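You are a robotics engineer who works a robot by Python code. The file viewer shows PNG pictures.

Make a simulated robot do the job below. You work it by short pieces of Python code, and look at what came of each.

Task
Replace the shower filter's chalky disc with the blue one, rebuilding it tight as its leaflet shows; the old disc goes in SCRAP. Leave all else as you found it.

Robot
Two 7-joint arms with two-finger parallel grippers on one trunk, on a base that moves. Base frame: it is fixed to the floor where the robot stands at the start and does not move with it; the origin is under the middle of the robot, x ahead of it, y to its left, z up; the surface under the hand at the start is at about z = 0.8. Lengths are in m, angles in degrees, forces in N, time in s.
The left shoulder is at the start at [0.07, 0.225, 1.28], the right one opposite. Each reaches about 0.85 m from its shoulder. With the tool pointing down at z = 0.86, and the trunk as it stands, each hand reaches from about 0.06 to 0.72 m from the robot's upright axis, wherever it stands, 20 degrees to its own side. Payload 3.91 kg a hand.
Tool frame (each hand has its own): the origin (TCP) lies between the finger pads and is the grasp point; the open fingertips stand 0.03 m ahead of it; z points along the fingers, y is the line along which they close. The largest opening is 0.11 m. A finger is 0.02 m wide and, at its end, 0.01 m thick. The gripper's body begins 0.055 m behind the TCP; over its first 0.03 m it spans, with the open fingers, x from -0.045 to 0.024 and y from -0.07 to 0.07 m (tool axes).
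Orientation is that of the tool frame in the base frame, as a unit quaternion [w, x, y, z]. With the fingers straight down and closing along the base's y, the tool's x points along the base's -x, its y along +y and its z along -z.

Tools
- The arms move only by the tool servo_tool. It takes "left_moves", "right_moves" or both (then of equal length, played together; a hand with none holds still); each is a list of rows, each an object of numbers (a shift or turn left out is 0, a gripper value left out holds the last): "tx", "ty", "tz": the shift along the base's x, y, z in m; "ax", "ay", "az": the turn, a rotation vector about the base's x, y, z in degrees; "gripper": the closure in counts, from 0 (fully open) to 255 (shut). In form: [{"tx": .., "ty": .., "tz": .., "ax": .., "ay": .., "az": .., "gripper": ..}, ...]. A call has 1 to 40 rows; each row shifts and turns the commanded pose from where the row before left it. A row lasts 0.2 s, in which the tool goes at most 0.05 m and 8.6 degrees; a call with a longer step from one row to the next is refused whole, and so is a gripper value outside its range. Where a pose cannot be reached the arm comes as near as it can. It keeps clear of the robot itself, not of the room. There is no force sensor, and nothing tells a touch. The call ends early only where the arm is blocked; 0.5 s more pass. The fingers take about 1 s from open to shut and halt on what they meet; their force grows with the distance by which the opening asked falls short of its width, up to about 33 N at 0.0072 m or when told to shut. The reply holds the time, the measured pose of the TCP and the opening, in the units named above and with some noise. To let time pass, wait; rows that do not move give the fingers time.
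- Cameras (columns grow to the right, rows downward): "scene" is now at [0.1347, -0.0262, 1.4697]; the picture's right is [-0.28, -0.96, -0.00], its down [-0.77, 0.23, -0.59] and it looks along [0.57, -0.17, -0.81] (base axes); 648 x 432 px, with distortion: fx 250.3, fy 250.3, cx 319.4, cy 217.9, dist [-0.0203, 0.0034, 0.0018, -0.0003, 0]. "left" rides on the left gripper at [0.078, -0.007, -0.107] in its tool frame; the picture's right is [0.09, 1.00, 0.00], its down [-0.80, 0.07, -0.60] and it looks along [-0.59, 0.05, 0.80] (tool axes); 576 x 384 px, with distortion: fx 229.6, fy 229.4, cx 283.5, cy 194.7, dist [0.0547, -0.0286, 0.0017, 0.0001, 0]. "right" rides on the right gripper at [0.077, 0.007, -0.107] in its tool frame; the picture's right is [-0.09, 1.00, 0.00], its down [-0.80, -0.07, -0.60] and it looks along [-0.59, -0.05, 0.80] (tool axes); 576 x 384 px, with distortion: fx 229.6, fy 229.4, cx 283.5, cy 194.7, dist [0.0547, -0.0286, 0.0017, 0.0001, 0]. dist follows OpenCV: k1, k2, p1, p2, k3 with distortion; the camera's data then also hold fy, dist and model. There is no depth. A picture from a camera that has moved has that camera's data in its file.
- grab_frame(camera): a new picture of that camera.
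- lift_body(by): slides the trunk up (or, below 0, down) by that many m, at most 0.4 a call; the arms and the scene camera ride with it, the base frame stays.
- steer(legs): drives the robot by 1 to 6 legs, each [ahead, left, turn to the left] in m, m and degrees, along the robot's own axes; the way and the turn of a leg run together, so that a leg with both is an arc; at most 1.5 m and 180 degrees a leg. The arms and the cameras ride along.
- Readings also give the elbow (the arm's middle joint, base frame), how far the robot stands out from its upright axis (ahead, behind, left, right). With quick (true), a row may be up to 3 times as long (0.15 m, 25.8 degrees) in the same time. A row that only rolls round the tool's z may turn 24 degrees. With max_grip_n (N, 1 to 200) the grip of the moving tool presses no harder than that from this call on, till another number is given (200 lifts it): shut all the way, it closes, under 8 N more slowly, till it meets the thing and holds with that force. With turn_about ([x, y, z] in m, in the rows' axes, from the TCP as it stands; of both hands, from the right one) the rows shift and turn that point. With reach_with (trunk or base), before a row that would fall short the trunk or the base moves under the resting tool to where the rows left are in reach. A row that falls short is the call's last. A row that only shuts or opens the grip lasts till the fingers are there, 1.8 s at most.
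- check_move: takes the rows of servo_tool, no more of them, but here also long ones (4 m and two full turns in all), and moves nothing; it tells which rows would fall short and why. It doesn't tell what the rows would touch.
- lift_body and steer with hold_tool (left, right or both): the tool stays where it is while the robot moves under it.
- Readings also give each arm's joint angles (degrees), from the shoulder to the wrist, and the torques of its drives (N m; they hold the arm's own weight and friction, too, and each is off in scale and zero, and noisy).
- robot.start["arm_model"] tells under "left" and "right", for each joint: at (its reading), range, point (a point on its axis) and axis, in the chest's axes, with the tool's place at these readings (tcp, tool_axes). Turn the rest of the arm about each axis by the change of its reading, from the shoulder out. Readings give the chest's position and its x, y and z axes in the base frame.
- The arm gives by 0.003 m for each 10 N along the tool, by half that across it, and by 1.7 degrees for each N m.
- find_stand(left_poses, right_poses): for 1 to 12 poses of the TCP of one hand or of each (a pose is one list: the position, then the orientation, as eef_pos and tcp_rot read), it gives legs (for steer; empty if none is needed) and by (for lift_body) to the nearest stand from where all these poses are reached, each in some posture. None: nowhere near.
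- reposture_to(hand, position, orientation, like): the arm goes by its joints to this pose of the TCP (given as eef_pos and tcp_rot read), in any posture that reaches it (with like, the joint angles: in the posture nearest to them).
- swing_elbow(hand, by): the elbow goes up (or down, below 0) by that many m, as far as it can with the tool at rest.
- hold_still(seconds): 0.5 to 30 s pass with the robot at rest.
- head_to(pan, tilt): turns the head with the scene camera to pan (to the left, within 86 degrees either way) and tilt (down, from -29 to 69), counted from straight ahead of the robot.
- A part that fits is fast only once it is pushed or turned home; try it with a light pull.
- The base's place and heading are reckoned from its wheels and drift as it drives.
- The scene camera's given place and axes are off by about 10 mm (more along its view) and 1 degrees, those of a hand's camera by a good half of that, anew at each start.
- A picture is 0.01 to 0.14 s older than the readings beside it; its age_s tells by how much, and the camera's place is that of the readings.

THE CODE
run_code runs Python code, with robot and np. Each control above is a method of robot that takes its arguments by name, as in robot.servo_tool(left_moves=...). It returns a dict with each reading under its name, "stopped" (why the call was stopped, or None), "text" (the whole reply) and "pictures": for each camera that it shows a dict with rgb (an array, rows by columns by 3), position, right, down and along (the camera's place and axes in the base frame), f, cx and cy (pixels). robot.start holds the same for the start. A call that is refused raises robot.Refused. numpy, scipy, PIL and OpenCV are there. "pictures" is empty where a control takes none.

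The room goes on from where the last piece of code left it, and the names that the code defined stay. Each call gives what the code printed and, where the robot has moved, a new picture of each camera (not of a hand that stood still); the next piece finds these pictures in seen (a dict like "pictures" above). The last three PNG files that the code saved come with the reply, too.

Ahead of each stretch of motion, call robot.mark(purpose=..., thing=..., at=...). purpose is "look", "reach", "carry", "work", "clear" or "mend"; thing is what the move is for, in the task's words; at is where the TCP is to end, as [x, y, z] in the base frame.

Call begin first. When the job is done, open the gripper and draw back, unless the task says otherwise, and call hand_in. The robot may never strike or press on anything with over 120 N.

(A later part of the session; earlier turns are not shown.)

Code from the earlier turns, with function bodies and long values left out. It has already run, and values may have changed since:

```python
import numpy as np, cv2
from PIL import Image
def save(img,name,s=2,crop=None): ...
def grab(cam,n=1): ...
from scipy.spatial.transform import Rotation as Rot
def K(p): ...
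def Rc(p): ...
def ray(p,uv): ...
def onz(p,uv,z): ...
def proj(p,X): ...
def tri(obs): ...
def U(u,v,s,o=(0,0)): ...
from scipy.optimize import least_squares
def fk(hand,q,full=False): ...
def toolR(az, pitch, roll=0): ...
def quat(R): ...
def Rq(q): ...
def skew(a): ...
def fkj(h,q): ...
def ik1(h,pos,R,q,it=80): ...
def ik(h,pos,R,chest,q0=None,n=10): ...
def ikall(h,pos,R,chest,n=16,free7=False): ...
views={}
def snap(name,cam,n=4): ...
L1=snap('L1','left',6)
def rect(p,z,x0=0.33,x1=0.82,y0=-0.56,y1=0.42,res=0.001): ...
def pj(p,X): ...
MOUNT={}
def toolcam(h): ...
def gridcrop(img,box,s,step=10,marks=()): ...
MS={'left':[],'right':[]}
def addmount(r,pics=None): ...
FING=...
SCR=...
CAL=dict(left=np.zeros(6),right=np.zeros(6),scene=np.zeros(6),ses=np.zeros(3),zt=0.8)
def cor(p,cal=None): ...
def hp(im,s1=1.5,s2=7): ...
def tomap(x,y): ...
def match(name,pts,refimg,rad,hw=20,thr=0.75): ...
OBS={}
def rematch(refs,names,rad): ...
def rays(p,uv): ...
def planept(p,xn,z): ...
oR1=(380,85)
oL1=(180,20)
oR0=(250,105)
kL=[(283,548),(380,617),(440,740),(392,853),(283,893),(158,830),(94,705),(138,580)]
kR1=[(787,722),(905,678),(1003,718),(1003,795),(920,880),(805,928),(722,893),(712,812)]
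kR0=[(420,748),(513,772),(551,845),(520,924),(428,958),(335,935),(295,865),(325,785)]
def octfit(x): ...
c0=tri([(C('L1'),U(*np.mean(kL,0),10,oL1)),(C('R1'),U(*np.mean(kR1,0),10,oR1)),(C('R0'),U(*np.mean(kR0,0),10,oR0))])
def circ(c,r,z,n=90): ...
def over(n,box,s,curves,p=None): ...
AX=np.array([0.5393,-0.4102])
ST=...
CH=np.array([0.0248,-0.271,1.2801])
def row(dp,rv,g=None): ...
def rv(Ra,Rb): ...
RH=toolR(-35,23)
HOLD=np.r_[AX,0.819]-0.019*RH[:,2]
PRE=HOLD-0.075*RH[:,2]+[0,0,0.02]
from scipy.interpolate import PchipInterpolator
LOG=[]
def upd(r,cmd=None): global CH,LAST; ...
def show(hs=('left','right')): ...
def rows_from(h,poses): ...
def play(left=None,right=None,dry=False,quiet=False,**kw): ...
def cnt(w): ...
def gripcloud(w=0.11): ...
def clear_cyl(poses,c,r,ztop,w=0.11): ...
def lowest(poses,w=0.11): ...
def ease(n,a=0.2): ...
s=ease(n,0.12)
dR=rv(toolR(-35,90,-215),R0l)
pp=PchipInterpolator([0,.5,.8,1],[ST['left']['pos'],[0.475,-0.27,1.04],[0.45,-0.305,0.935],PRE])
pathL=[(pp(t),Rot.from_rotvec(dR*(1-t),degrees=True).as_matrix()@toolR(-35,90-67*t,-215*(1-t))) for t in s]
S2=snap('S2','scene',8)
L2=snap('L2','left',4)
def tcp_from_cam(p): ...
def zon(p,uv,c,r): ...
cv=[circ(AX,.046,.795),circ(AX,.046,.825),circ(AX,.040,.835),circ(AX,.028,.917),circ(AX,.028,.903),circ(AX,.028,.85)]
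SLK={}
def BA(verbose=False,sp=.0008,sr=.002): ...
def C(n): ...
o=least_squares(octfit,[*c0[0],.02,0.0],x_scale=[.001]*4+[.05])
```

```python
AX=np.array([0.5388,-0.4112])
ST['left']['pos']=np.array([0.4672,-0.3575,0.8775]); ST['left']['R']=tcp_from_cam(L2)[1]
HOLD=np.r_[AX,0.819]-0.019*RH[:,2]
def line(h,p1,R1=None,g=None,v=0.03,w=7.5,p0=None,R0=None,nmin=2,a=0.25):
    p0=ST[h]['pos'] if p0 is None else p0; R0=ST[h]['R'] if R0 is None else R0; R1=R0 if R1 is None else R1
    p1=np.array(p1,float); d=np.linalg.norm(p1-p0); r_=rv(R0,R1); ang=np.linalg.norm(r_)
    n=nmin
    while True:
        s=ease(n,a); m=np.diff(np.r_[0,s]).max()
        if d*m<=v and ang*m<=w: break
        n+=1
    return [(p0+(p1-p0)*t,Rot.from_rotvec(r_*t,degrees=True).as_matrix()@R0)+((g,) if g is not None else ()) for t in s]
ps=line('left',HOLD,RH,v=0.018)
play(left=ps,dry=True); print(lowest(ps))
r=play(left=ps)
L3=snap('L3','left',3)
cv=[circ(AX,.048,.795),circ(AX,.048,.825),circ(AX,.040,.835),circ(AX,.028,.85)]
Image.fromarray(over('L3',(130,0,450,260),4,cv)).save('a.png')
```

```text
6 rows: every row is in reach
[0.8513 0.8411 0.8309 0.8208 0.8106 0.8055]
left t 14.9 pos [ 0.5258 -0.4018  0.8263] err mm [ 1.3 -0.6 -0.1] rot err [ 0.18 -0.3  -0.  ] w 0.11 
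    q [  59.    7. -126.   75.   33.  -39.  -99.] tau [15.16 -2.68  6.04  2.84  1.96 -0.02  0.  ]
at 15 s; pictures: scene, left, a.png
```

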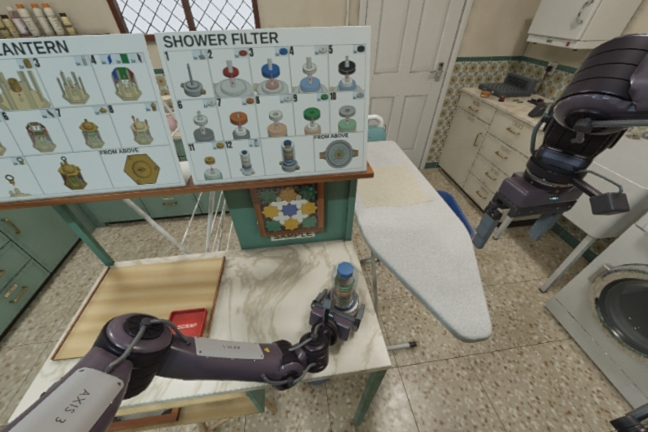

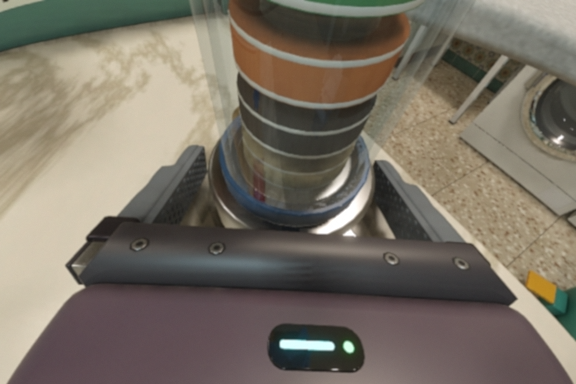

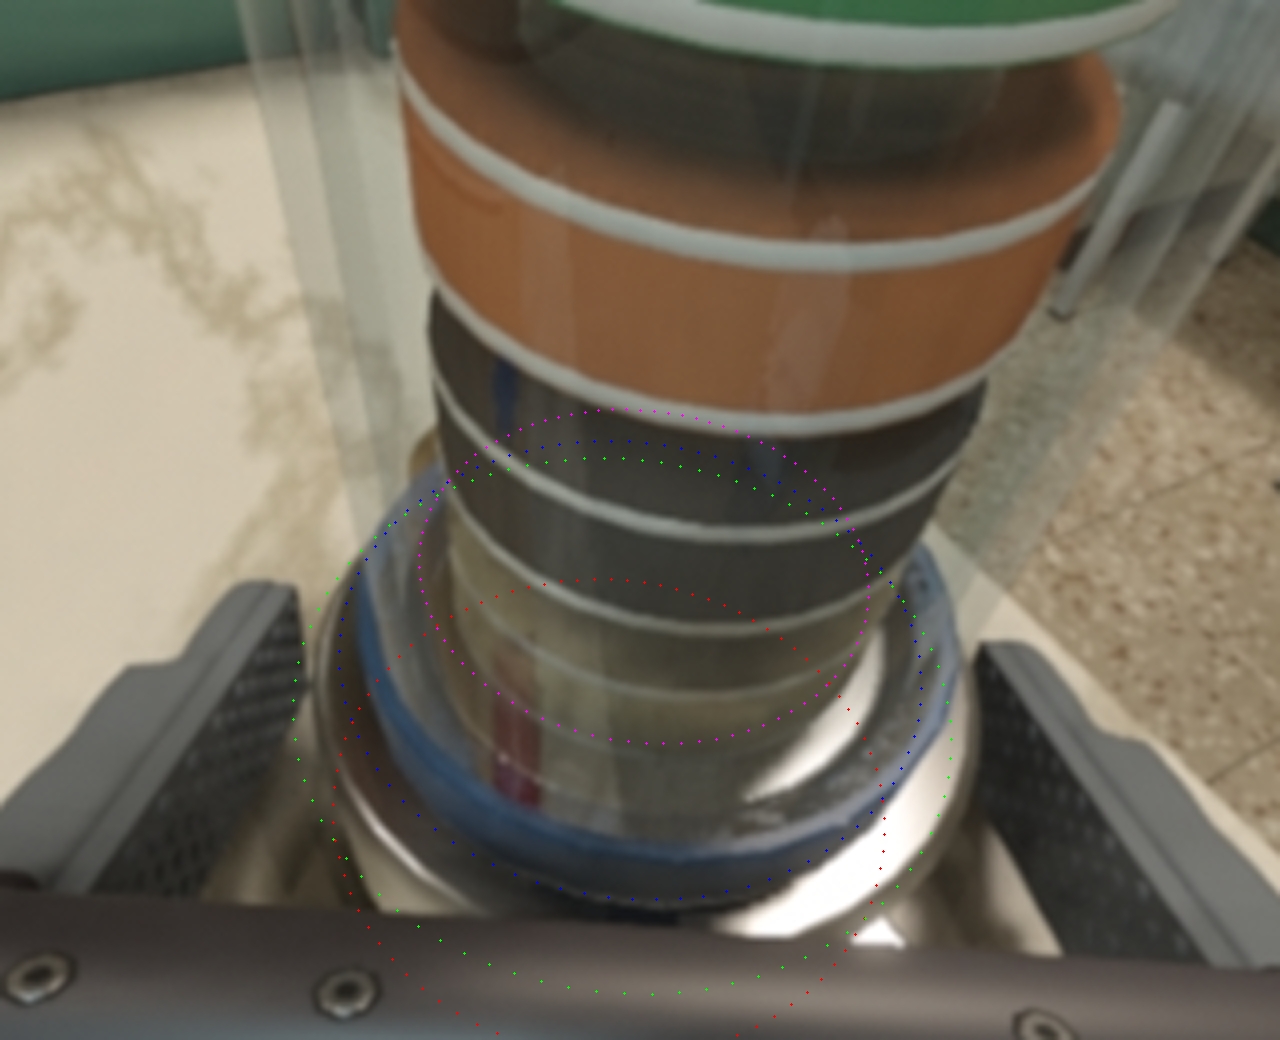

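```python
rematch(['R0','L1','L2'],['L3'],6); print({k:len(v[0]) for k,v in OBS.items() if 'L3' in k}); BA()
o2=(225,0); o3=(130,0)
E={'gt':{'L2':[(275,160),(330,222),(400,265),(500,298),(600,314),(700,315),(800,293),(870,257),(905,222)]},
'gb':{'L2':[(290,343),(350,397),(450,450),(550,474),(650,478),(750,461),(810,433)],'L3':[(700,20),(800,42),(900,47),(1000,42),(1100,25)]},
'ot':{'L2':[(275,467),(330,525),(400,565),(500,595),(600,603),(700,588),(770,555),(815,510)],'L3':[(408,88),(450,137),(520,183),(620,225),(720,249),(820,257),(920,252),(1020,225),(1080,193)]},
'ob':{'L2':[(280,595),(330,650),(400,690),(500,716),(580,721),(680,703),(750,668)],'L3':[(440,287),(500,342),(580,387),(680,416),(780,424),(880,410),(960,378)]},
'kt':{'L2':[(280,700),(330,755),(400,792),(480,813),(550,816),(640,803),(710,765)],'L3':[(445,398),(500,460),(580,505),(670,529),(750,534),(840,523),(920,490)]},
'kb':{'L2':[(280,793),(330,848),(400,887),(470,906),(530,909),(620,895),(690,857)],'L3':[(462,505),(520,570),(600,610),(700,629),(790,622),(860,597)]},
'ct':{'L2':[(320,925),(380,962),(450,981),(520,984),(600,968),(660,935)],'L3':[(500,635),(560,670),(640,692),(710,696),(780,685)]},
'cb':{'L2':[(320,1005),(380,1038),(450,1055),(520,1056),(590,1040)]}}
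keys=list(E)
def cfit(x):
    out=[]
    for i,k in enumerate(keys):
        for n,pts in E[k].items():
            p=C(n); uv=np.array([U(*q,7,o2) if n=='L2' else U(*q,4,o3) for q in pts])
            X=planept(p,rays(p,uv),x[3+i]); out+=list((np.linalg.norm(X[:,:2]-x[:2],axis=1)-x[2])*1000)
    return np.array(out)
o=least_squares(cfit,[*AX,.028,.924,.912,.9,.89,.878,.866,.855,.843],x_scale=.001); print(o.x,dict(zip(keys,o.x[3:].round(4))),o.fun.std())
cv=[circ(o.x,.048,.795),circ(o.x,.048,.825),circ(o.x,.040,.835),circ(o.x,o.x[2],o.x[3]),circ(o.x,o.x[2],o.x[5])]
Image.fromarray(over('L3',(130,0,450,260),4,cv)).save('a.png')
Image.fromarray(over('R1',(380,85,495,190),10,cv)).save('b.png')
Image.fromarray(over('L1',(180,20,265,120),10,cv)).save('c.png')
```

```text
{('R0', 'L3'): 32, ('L1', 'L3'): 40, ('L2', 'L3'): 42}

left [-0.0036  0.0021  0.0034  0.0075  0.002   0.0012] | right [-0.0028 -0.0009 -0.001   0.0071  0.0025  0.0109] | scene [-0.0039 -0.0015 -0.0139  0.0131 -0.0054  0.0058] | ses [ 0.0006 -0.0002 -0.002 ] | zt 0.795 | g [ 0.0093  0.03    0.      0.0241 -0.0633  0.0242  0.0442] | 
slack mm/mrad {'L0': [-0.4, -0.1, -0.1, 1.4, -0.5, -0.5], 'L1': [-0.1, -0.2, 1.2, -0.0, -1.9, 0.8], 'L2': [0.3, -0.8, 0.0, 0.5, 0.9, 0.9], 'L3': [-0.2, 0.9, -0.0, -0.2, -0.7, -1.7], 'R0': [0.4, 0.0, -0.3, -0.0, -0.6, 1.1], 'R1': [-0.2, -1.0, 0.8, 0.4, -2.9, 1.3], 'S0': [-0.5, 0.5, 0.3, 1.5, -1.6, 0.3], 'S1': [-0.1, 0.0, 0.7, 0.9, 0.1, 0.5], 'S2': [-0.3, 0.1, 0.3, 0.9, 0.1, 0.6]}
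[ 0.5374 -0.4117  0.0266  0.9246  0.913   0.9022  0.8902  0.8792  0.8672  0.856   0.8435] {'gt': np.float64(0.9246), 'gb': np.float64(0.913), 'ot': np.float64(0.9022), 'ob': np.float64(0.8902), 'kt': np.float64(0.8792), 'kb': np.float64(0.8672), 'ct': np.float64(0.856), 'cb': np.float64(0.8435)} 0.5278830833386904
at 15 s; pictures: a.png, b.png, c.png
```

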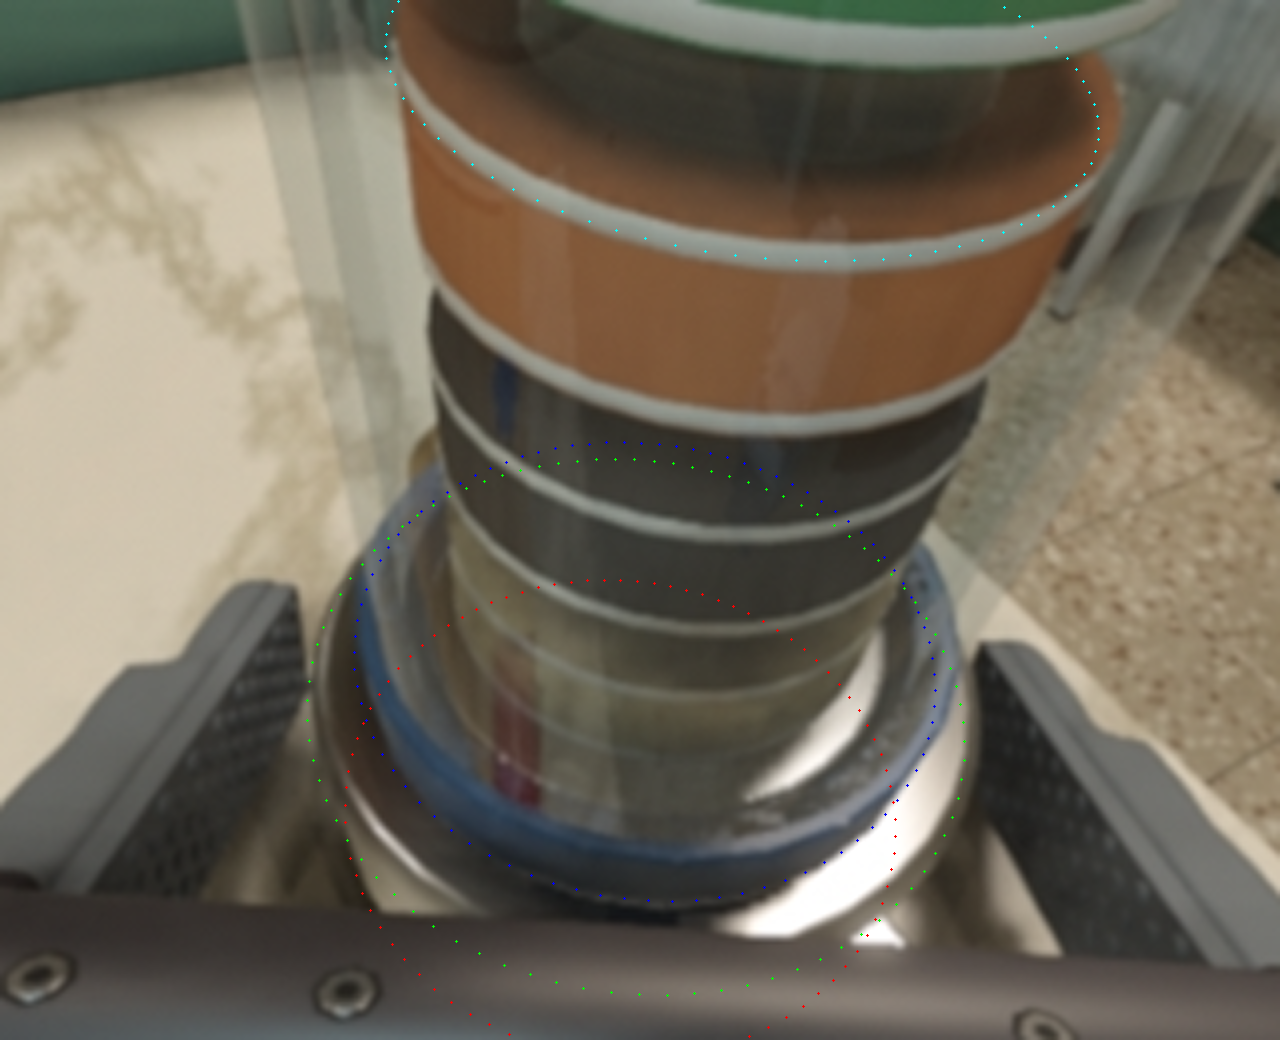

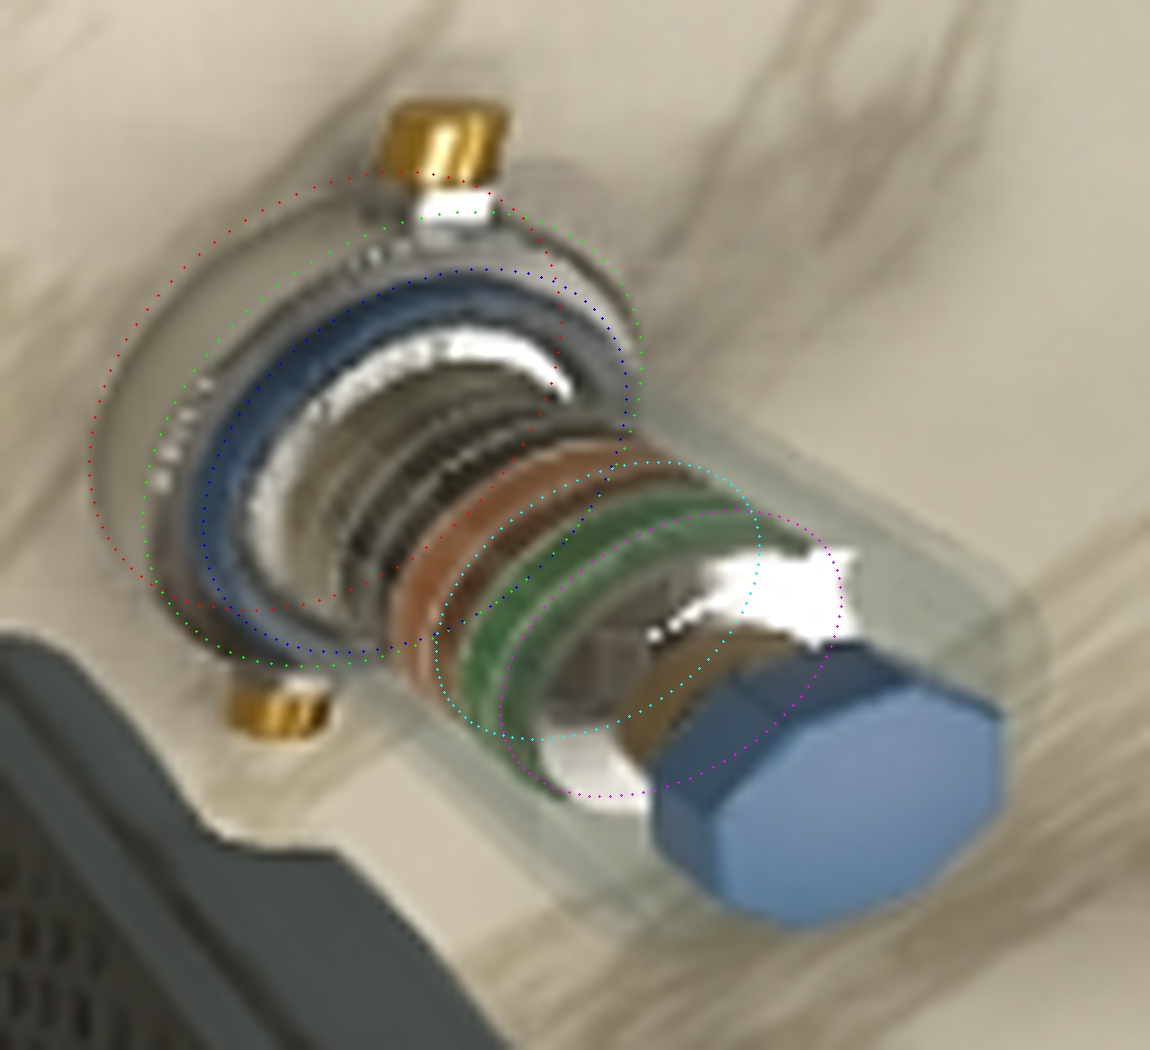

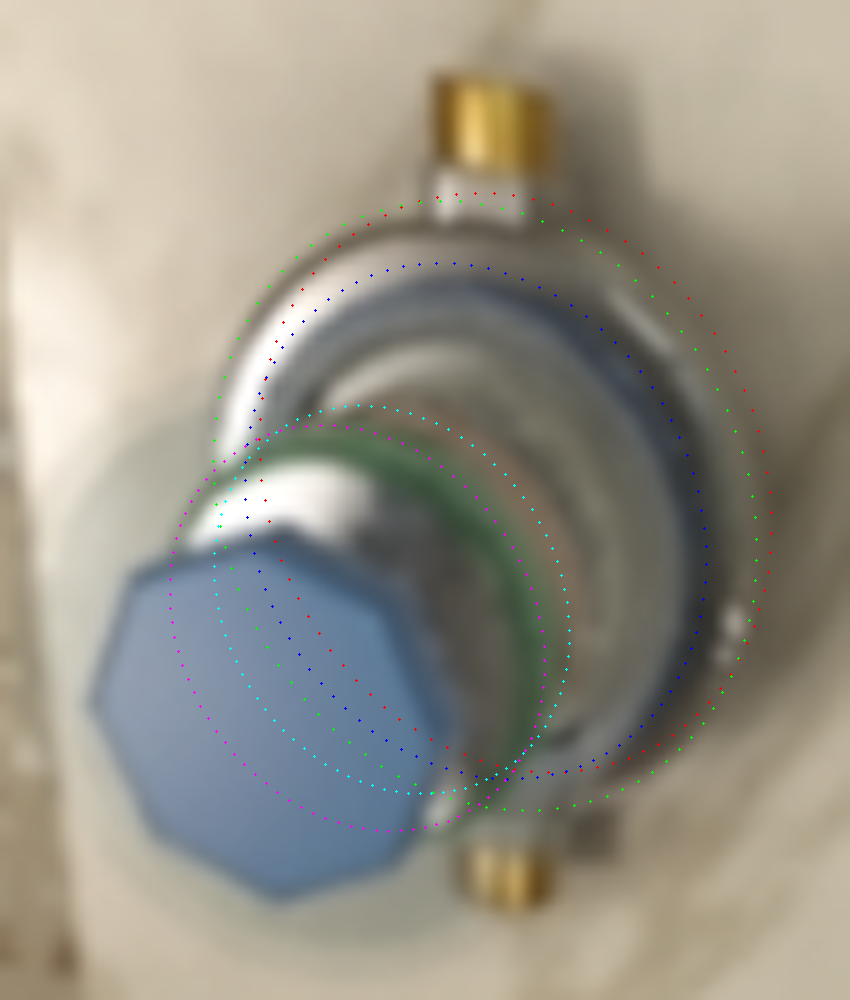

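```python
side=np.array([np.cos(np.radians(-125)),np.sin(np.radians(-125)),0])
H2=ST['left']['pos']+0.0025*side
robot.mark(purpose="work",thing="hold the shower filter's base",at=H2.tolist())
r=play(left=[(H2,RH),(H2,RH,255)])
L4=snap('L4','left',3)
save(L4['rgb'],'a.png',4,(130,0,450,260))
e,qR,mg=ik1('right',np.r_[AX,1.12]-CH,toolR(200.5,90),[119,26,-122,92,-70,25,131]); print(qR,mg)
ps=[(lambda o:(o[0]+CH,o[1]))(fkj('right',ST['right']['q']*(1-t)+qR*t)) for t in np.linspace(0,1,17)]
print(clear_cyl(ps,AX,.037,.976).round(3)); print(clear_cyl(ps,AX+0.11*np.array([-.82,.57]),.05,.99).round(3))
```

```text
left t 16.2 pos [ 0.5259 -0.4022  0.8264] err mm [ 2.9  1.  -0. ] rot err [ 0.4  -0.57  0.22] w 0.0947 
    q [  59.    6. -126.   75.   33.  -40.  -99.] tau [13.81 -4.88  6.38  3.9   1.75  1.05  0.05]
[ 126.4596   24.684  -124.3229   91.8131  -71.7375   32.3671  131.7946] 12.262474559105954
[0.267 0.283 0.287 0.279 0.26  0.232 0.198 0.163 0.132 0.103 0.066 0.043 0.037 0.045 0.059 0.08  0.115]
[0.272 0.291 0.296 0.289 0.271 0.244 0.211 0.176 0.143 0.115 0.098 0.072 0.058 0.058 0.073 0.09  0.1  ]
at 16 s; pictures: scene, left, a.png
```

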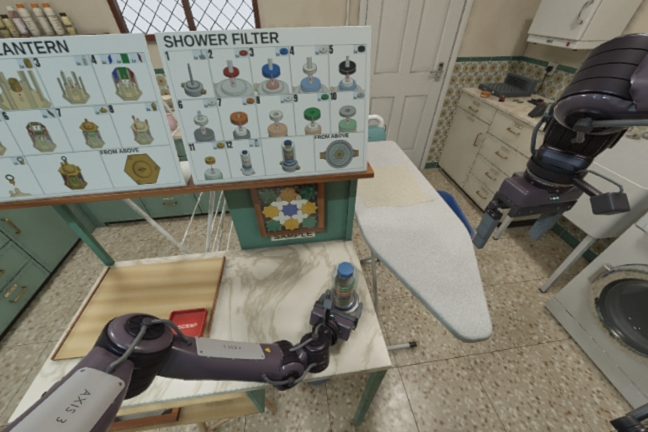

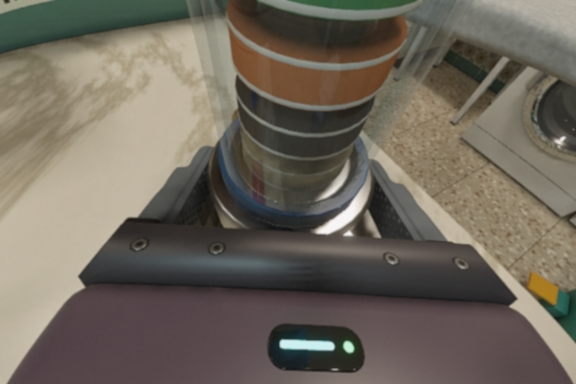

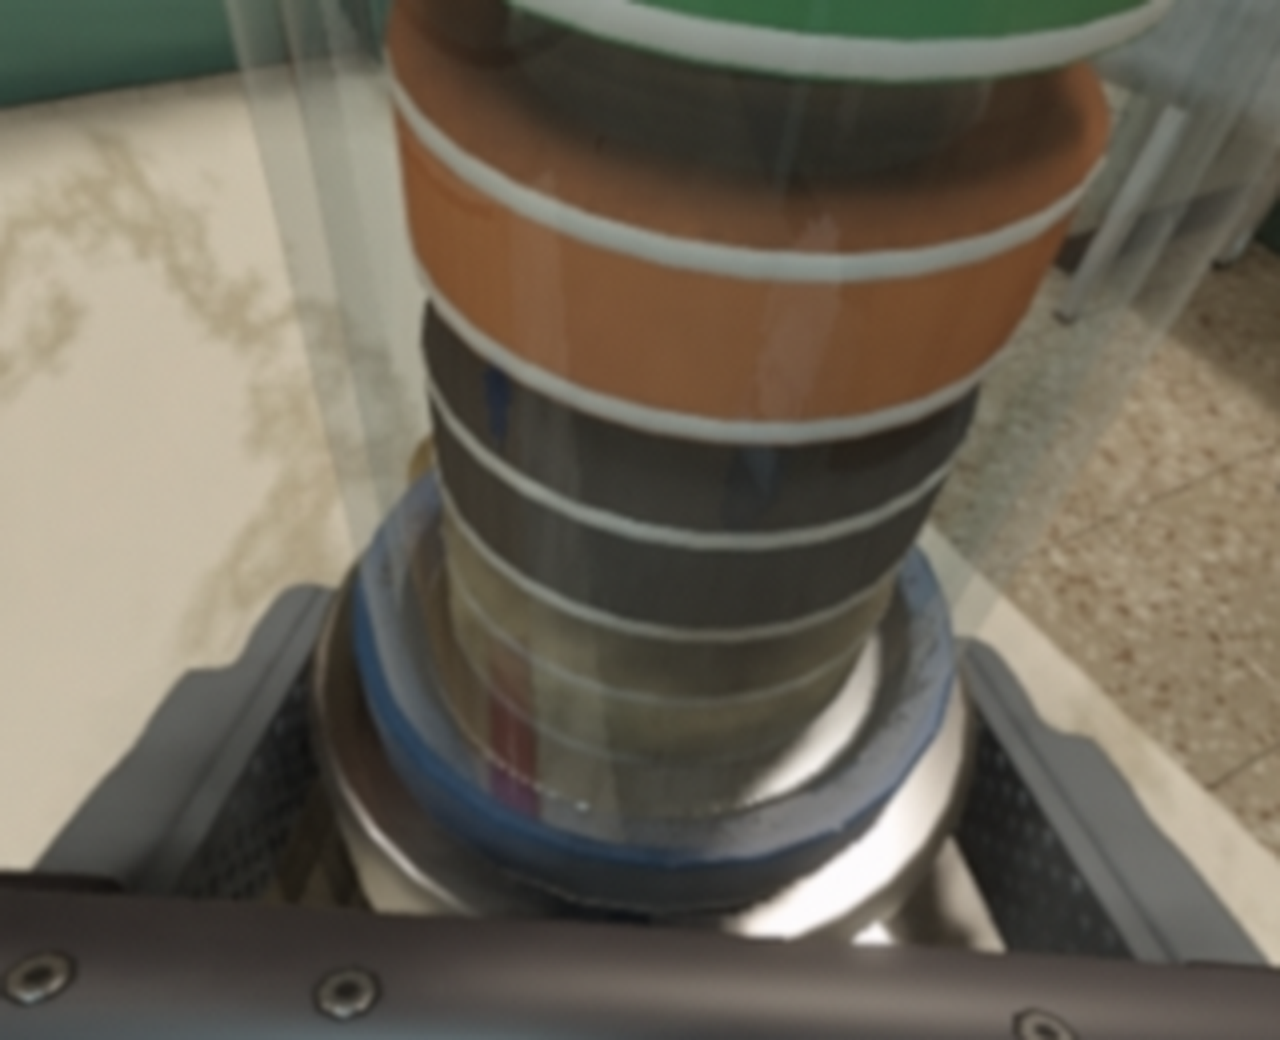

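```python
def toolpts(h,pts): return ST[h]['m']+np.array(pts)@ST[h]['mR'].T
print(tcp_from_cam(L3)[0],tcp_from_cam(L4)[0])
g=toolpts('left',[[0,0,.019]])[0]; print(g)
w=0.0947
fe=[toolpts('left',[[.0093,s_*w/2,z] for z in np.linspace(-.04,.03,36)]) for s_ in (-1,1)]
cv=[circ(g,.048,.825),circ(g,.040,.835),circ(g,.027,.9022)]+fe
Image.fromarray(over('L4',(130,0,450,260),4,cv)).save('a.png')
print(LOG[-2]['chest position'],LOG[-1]['chest position'],LOG[-2]['chest axes'],LOG[-1]['chest axes'],LOG[-1]['robot x, y, heading'])
```

```text
[ 0.5247 -0.4042  0.8244] [ 0.525  -0.4029  0.8243]
[ 0.5403 -0.4121  0.8191]
[0.0239, -0.2701, 1.2792] [0.0241, -0.2695, 1.2792] [[1.0, -0.0014, -0.0035], [0.0014, 1.0, 0.0018], [0.0035, -0.0018, 1.0]] [[1.0, -0.0012, -0.0036], [0.0012, 1.0, 0.0013], [0.0036, -0.0013, 1.0]] [0.0165, -0.2689, -0.0]
at 16 s; pictures: a.png
```

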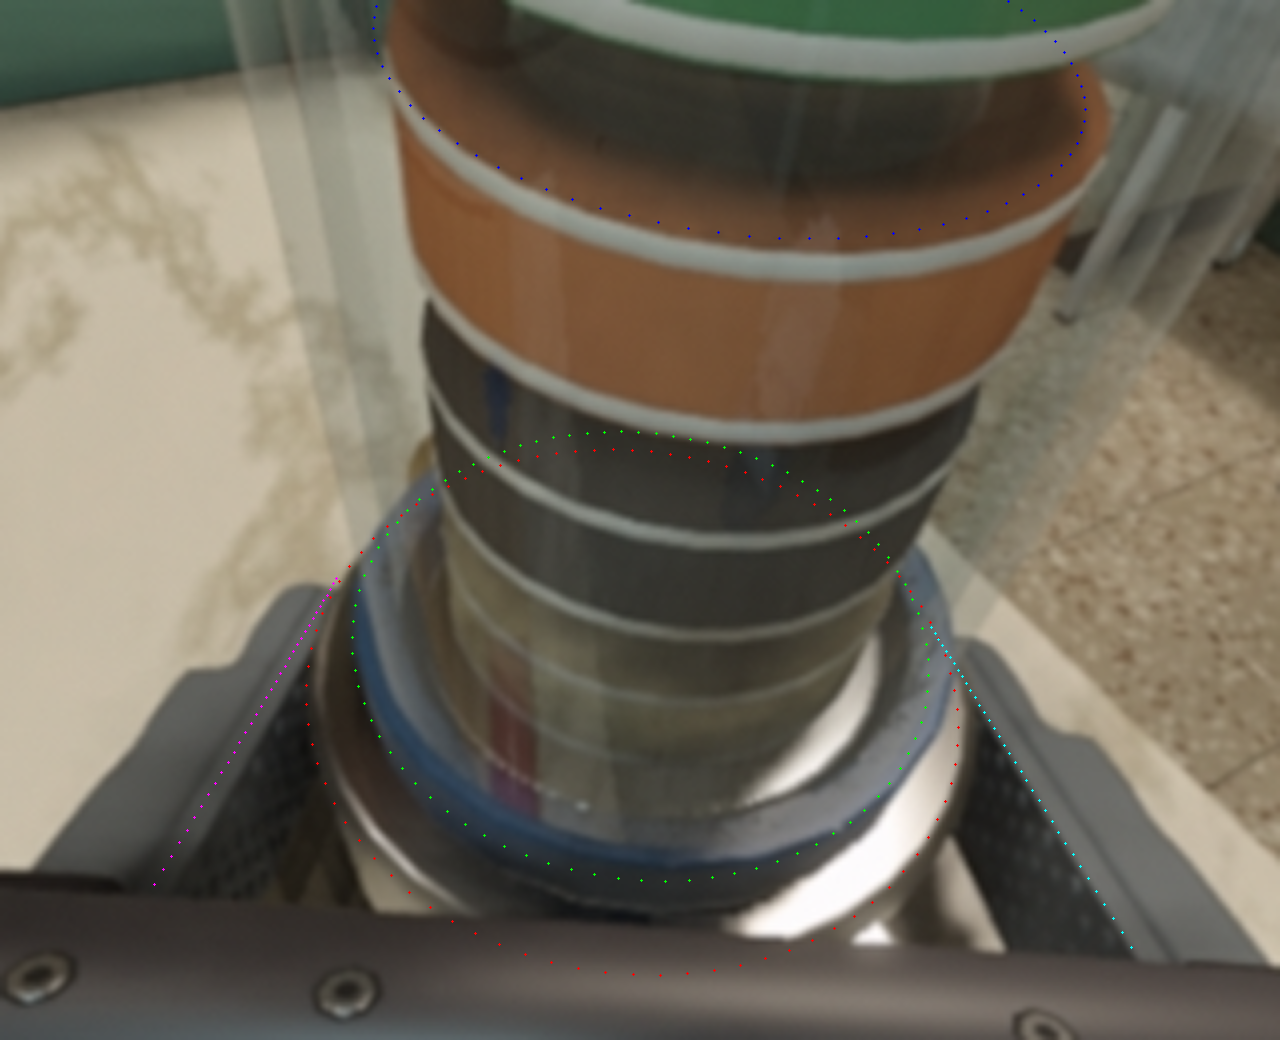

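```python
def setpose(p,t,Rt):
    m,Rm=MOUNT[p['cam']]
    if 'given' not in p: p['given']=(np.array(p['position']),Rc(p))
    p['position']=np.array(t)+Rt@m; p['right'],p['down'],p['along']=(Rt@Rm).T; p['tcp']=np.array(t); p['Rt']=Rt
RD={'L0':([0.51585,-0.0386,1.1875],[0,0.001,1,0.0005]),'R0':([0.39665,-0.40885,1.186],[-0.001,0,1,0.001]),
    'L1':([0.5339,-0.3081,1.1878],[0.001,0,1,0.002]),'R1':([0.4142,-0.6796,1.1851],[-0.001,0.001,1,0.001])}
for n,l in zip(('L2','L3','L4'),LOG[-3:]): RD[n]=(l['left_eef_pos'],l['left_tcp_rot'])
for n,(t,q) in RD.items():
    p=views[n]; g0=p.get('given',(p['position'],Rc(p))); Rt=Rq(q)
    print(n,(Rt.T@(g0[0]-t)).round(4),rv(MOUNT[p['cam']][1],Rt.T@g0[1]).round(2))
for h in ('left','right'):
    MOUNT[h]=(MOUNT[h][0],Rot.from_matrix([Rq(q).T@Rc(views[n]) for n,(t,q) in RD.items() if views[n]['cam']==h]).mean().as_matrix())
for n,(t,q) in RD.items(): setpose(views[n],t,Rq(q))
SLK.clear(); BA()
```

```text
L0 [ 0.0768 -0.0077 -0.1082] [-0.18 -0.2  -0.22]
R0 [ 0.0778  0.0054 -0.1073] [ 0.09 -0.01 -0.01]
L1 [ 0.0755 -0.0077 -0.1064] [-0.  0. -0.]
R1 [ 0.0768  0.0065 -0.1071] [ 0. -0. -0.]
L2 [ 0.0777 -0.0074 -0.1066] [-0.12 -0.14 -0.12]
L3 [ 0.0766 -0.0047 -0.1058] [-0.19 -0.17 -0.01]
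L4 [ 0.0761 -0.0065 -0.1064] [-0.18 -0.2  -0.2 ]

left [-0.0041  0.002   0.0033  0.0079  0.002   0.0007] | right [-0.0026 -0.0009 -0.0012  0.0064  0.0023  0.011 ] | scene [-0.0043 -0.0013 -0.0125  0.0132 -0.0061  0.0052] | ses [ 0.0005 -0.0011 -0.0001] | zt 0.797 | g [ 0.0093  0.0298 -0.      0.0232 -0.0627  0.0247  0.045 ] | 
slack mm/mrad {'L0': [0.1, -0.1, 0.4, -0.2, 0.5, -1.2], 'L1': [1.6, 0.4, -0.1, 1.4, -3.5, 0.5], 'L2': [0.6, -0.2, 0.3, 0.9, -0.3, 0.1], 'L3': [-0.9, -0.0, -0.4, -0.6, 0.4, -0.6], 'R0': [-0.0, 0.0, -0.4, 0.8, -1.0, 0.5], 'R1': [1.1, 1.0, 0.3, 1.1, -1.0, 0.4], 'S0': [-0.4, 0.2, 0.4, 1.5, -0.6, 1.1], 'S1': [-0.1, 0.3, 0.6, 0.9, -0.3, 0.0], 'S2': [-0.3, 0.2, 0.2, 0.9, -0.6, 0.2]}
at 16 s; pictures: none, as the robot has not moved
```

```python
def setpose(p,t,Rt):
    m,Rm=MOUNT[p['cam']]
    if 'given' not in p: p['given']=(np.array(p['position']),Rc(p))
    pos=0.6*(np.array(t)+Rt@m)+0.4*p['given'][0]; R=Rot.from_matrix([Rt@Rm,p['given'][1]]).mean().as_matrix()
    p['position']=pos; p['right'],p['down'],p['along']=R.T; p['Rt']=R@Rm.T; p['tcp']=pos-p['Rt']@m
for n,(t,q) in RD.items(): setpose(views[n],t,Rq(q))
BA()
_snap=snap
def snap(name,cam,n=3):
    p=_snap(name,cam,n)
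    if cam!='scene': setpose(p,ST[cam]['m'],ST[cam]['mR'])
    return p
AX=np.array([0.5390,-0.4110])
RK=toolR(200.5,90); UP=np.r_[AX,1.12]
robot.mark(purpose="reach",thing="housing's knob",at=[AX[0],AX[1],0.992])
r=robot.reposture_to(hand='right',position=UP.tolist(),orientation=quat(RK),like=qR.tolist()); upd(r)
ST['right']['pos']=UP; ST['right']['R']=RK; show()
R2=snap('R2','right'); save(R2['rgb'],'a.png',2.5)
```

```text
left [-0.004   0.002   0.0033  0.0081  0.0017  0.0009] | right [-0.0027 -0.001  -0.0011  0.0064  0.0024  0.0111] | scene [-0.0041 -0.0014 -0.0129  0.0133 -0.0059  0.0054] | ses [ 0.0007 -0.0007 -0.0007] | zt 0.7965 | g [ 0.0093  0.0299 -0.      0.0233 -0.0627  0.0246  0.045 ] | 
slack mm/mrad {'L0': [-0.1, -0.1, 0.2, 0.3, 0.1, -0.9], 'L1': [1.0, 0.3, 0.5, 0.1, -2.3, 0.5], 'L2': [0.5, -0.5, 0.2, 0.7, 0.3, 0.4], 'L3': [-0.6, 0.4, -0.3, -0.4, 0.0, -1.1], 'R0': [0.1, 0.0, -0.4, 0.7, -0.9, 0.7], 'R1': [0.7, 0.4, 0.5, 1.0, -1.8, 0.6], 'S0': [-0.5, 0.3, 0.4, 1.5, -0.9, 0.8], 'S1': [-0.1, 0.3, 0.6, 0.9, -0.2, 0.2], 'S2': [-0.3, 0.2, 0.2, 0.9, -0.4, 0.4]}
left t 21.6 pos [ 0.5258 -0.4022  0.8263] err mm [ 2.8  1.  -0.1] rot err [ 0.2  -0.58  0.07] w 0.0947 
    q [  59.    6. -127.   75.   33.  -40.  -99.] tau [13.48 -5.5   5.84  4.52  1.88  0.96  0.1 ]
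right t 21.6 pos [ 0.5375 -0.4098  1.1188] err mm [-1.5  1.2 -1.2] rot err [-0.25  0.07 -0.11] w 0.1099 
    q [ 126.   26. -122.   93.  -74.   31.  132.] tau [16.84 -1.05  6.36 -4.01  0.03  0.03 -0.07]
at 22 s; pictures: scene, right, a.png
```

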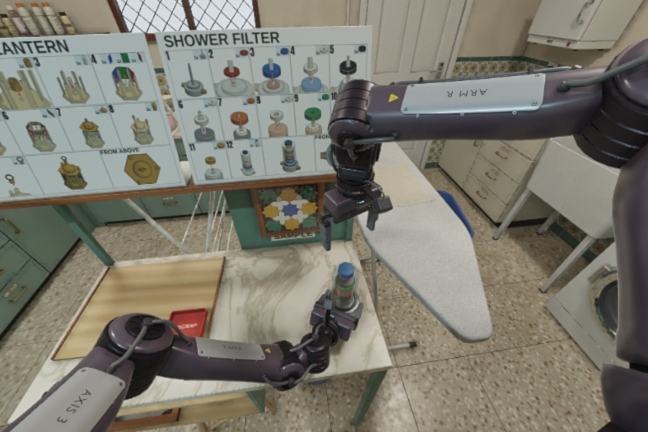

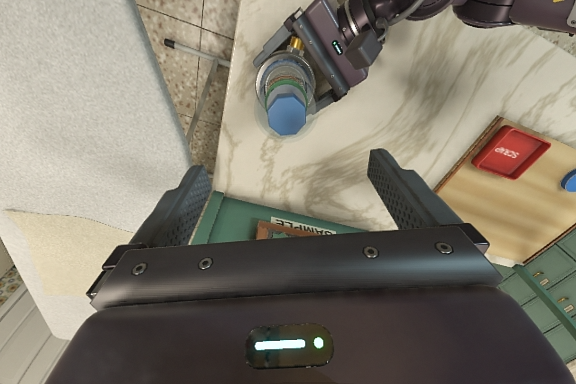

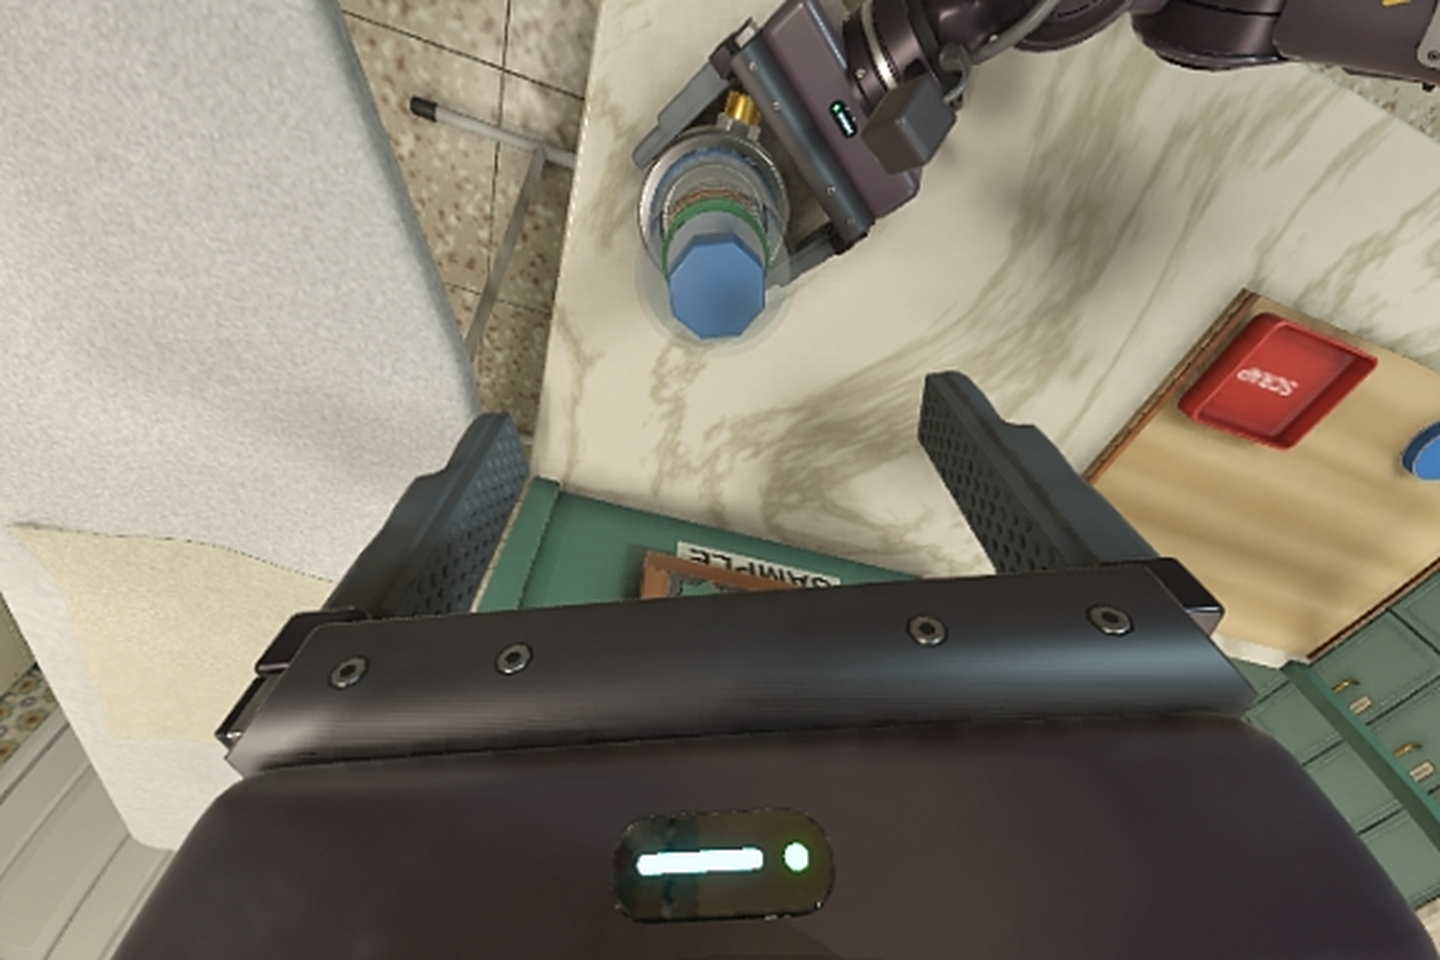

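```python
rematch(['R0','L1'],['R2'],6); BA()
print(R2['tcp'],ST['right']['m'])
def octa(c,r,z,a,n=8):
    V=np.array([[c[0]+r*np.cos(np.radians(a)+k*np.pi/4),c[1]+r*np.sin(np.radians(a)+k*np.pi/4),z] for k in range(9)])
    return np.vstack([np.linspace(V[k],V[k+1],n) for k in range(8)])
cv=[octa(AX,.0212,.9755,-2),octa(AX,.0212,.959,-2),circ(AX,.036,.959),circ(AX,.048,.826)]
Image.fromarray(over('R2',(245,35,330,150),11,cv)).save('a.png')
Image.fromarray(over('R1',(380,85,495,190),10,cv)).save('b.png')
```

```text
left [-0.004   0.0022  0.003   0.0082  0.0015  0.0009] | right [-0.0026 -0.0007 -0.0014  0.0063  0.002   0.0111] | scene [-0.0044 -0.0014 -0.0133  0.0131 -0.0058  0.0055] | ses [ 0.0001 -0.0003 -0.0007] | zt 0.7968 | g [ 0.0093  0.0295 -0.0001  0.0233 -0.0632  0.0246  0.0449] | 
slack mm/mrad {'L0': [-0.1, -0.1, 0.1, 0.4, 0.2, -0.8], 'L1': [0.5, 0.7, 0.4, 0.3, -2.0, 0.6], 'L2': [0.3, -0.4, 0.2, 0.6, 0.2, 0.4], 'L3': [-0.8, 0.5, -0.3, -0.5, -0.1, -1.1], 'R0': [0.1, 0.1, -0.5, 1.0, -0.6, 0.7], 'R1': [0.3, 0.7, 0.4, 1.5, -1.3, 0.5], 'R2': [0.4, -0.4, 0.2, -0.8, -1.0, -0.2], 'S0': [-0.3, 0.0, 0.3, 1.6, -0.8, 0.8], 'S1': [-0.2, 0.4, 0.7, 0.9, -0.2, 0.2], 'S2': [-0.4, 0.2, 0.3, 0.8, -0.5, 0.4]}
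[ 0.5378 -0.4106  1.119 ] [ 0.5375 -0.4098  1.1188]
at 22 s; pictures: a.png, b.png
```

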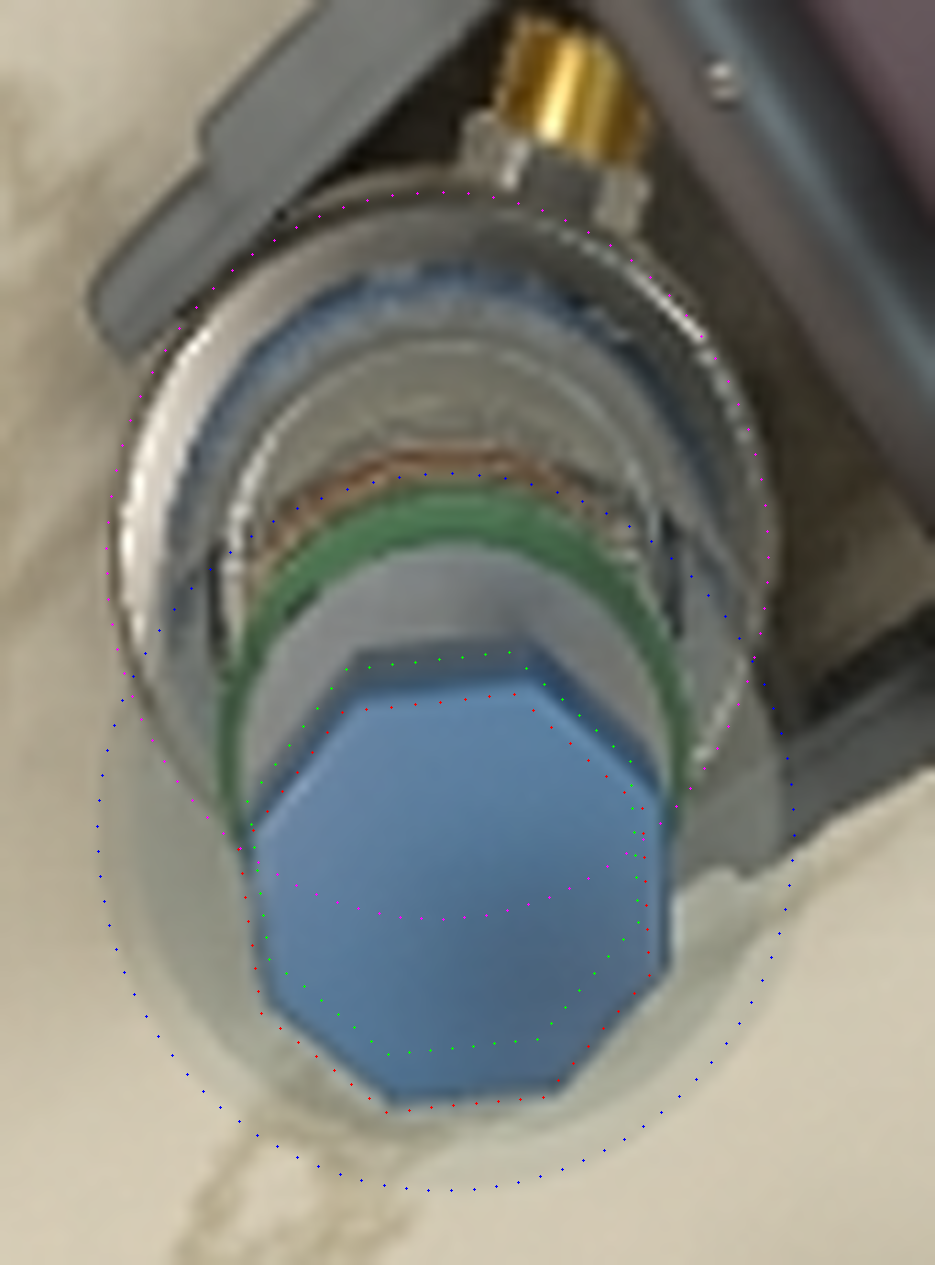

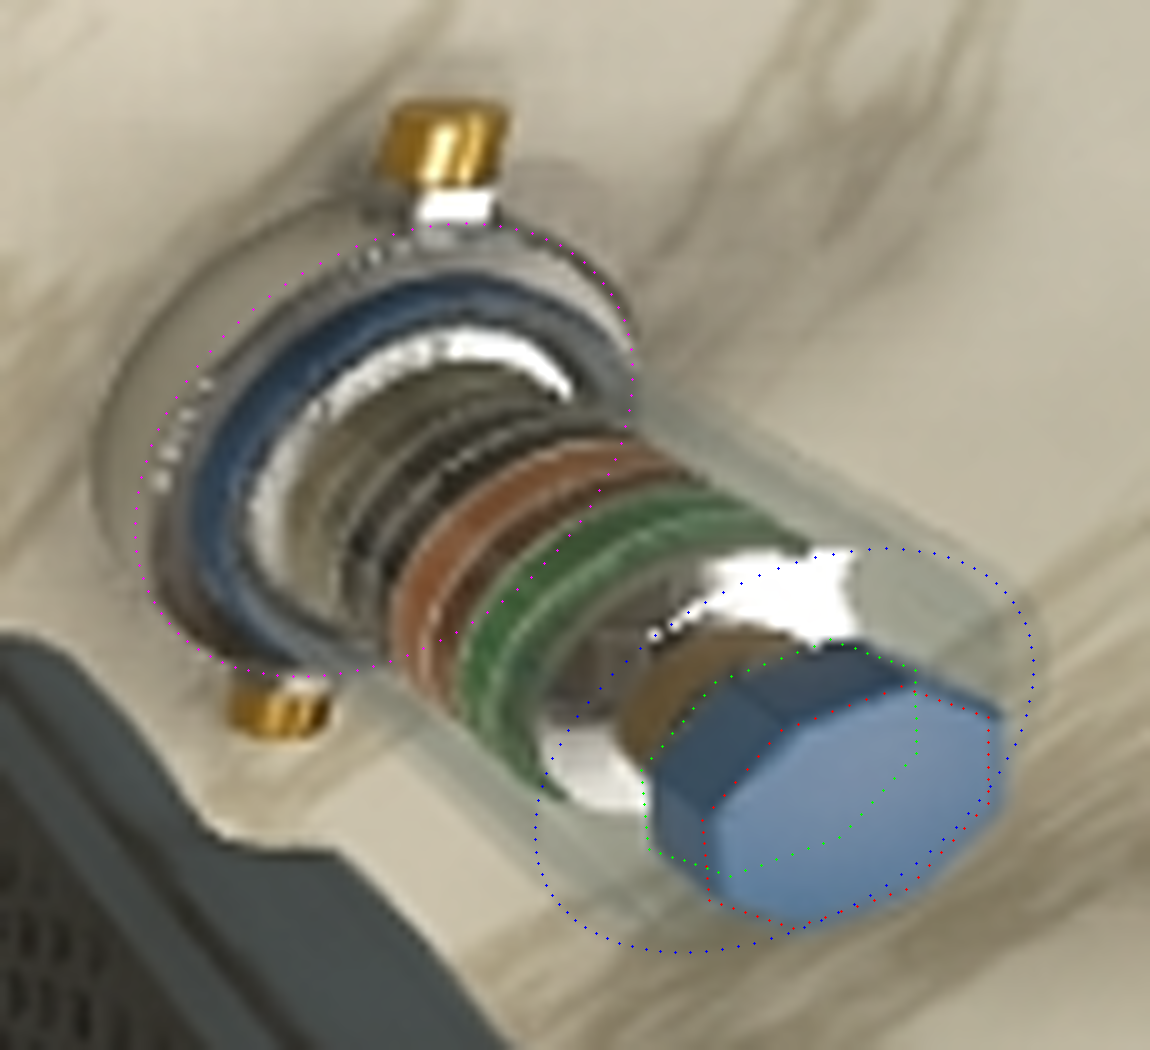

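```python
kR2=[(360,692),(537,677),(668,810),(668,968),(560,1092),(393,1103),(268,1005),(252,838)]
KS=[('L1',[U(*q,10,oL1) for q in kL],.5),('R1',[U(*q,10,oR1) for q in kR1],1),('R0',[U(*q,10,oR0) for q in kR0],1),('R2',[U(*q,11,(245,35)) for q in kR2],2)]
def octfit(x):
    cx,cy,z,r,a=x; out=[]
    for n,pts,w in KS:
        V=np.array([[cx+r*np.cos(a+k*np.pi/4),cy+r*np.sin(a+k*np.pi/4),z] for k in range(8)]); uv=pj(C(n),V)
        for q in pts:
            d=uv-q; out+=list(w*d[np.argmin(np.linalg.norm(d,axis=1))])
    return np.array(out)
o=least_squares(octfit,[*AX,.976,.021,-.03],x_scale=[.001]*4+[.05],loss='soft_l1'); print(o.x,np.degrees(o.x[4]),o.fun.std())
AX=o.x[:2].copy(); ZK=o.x[2]
ST['right']['pos']=R2['tcp'].copy()
G=np.r_[AX,ZK+0.0165]; print(G)
pr=line('right',G,toolR(200.5,90),g=cnt(0.062),v=0.028)
HL=ST['left']['pos']+[0.0014,0.0014,0]
r=play(right=pr,left=[(HL,RH)])
R3=snap('R3','right')
cv=[octa(AX,.0215,ZK,-2),octa(AX,.0215,ZK-.016,-2),toolpts('right',[[0,0,z] for z in np.linspace(0,.03,4)])]
Image.fromarray(over('R3',(190,90,390,250),6,cv)).save('a.png')
```

```text
[ 0.5376 -0.4098  0.9762  0.0216 -0.0494] -2.829109557258355 0.5389299524081742
[ 0.5376 -0.4098  0.9927]
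left t 23.9 pos [ 0.5258 -0.4021  0.8263] err mm [ 1.4 -0.3 -0.1] rot err [ 0.2  -0.58  0.07] w 0.0947 
    q [  59.    6. -127.   75.   33.  -40.  -99.] tau [15.31 -2.36  6.5   1.53  1.98 -0.17  0.2 ]
right t 23.9 pos [ 0.5396 -0.411   0.9942] err mm [ 2.  -1.2  1.5] rot err [-0.15  0.21  0.12] w 0.0616 
    q [ 113.   24. -127.   92.  -63.   19.  135.] tau [17.77 -1.7   6.52 -2.84 -0.04  0.12 -0.15]
at 24 s; pictures: scene, right, a.png
```

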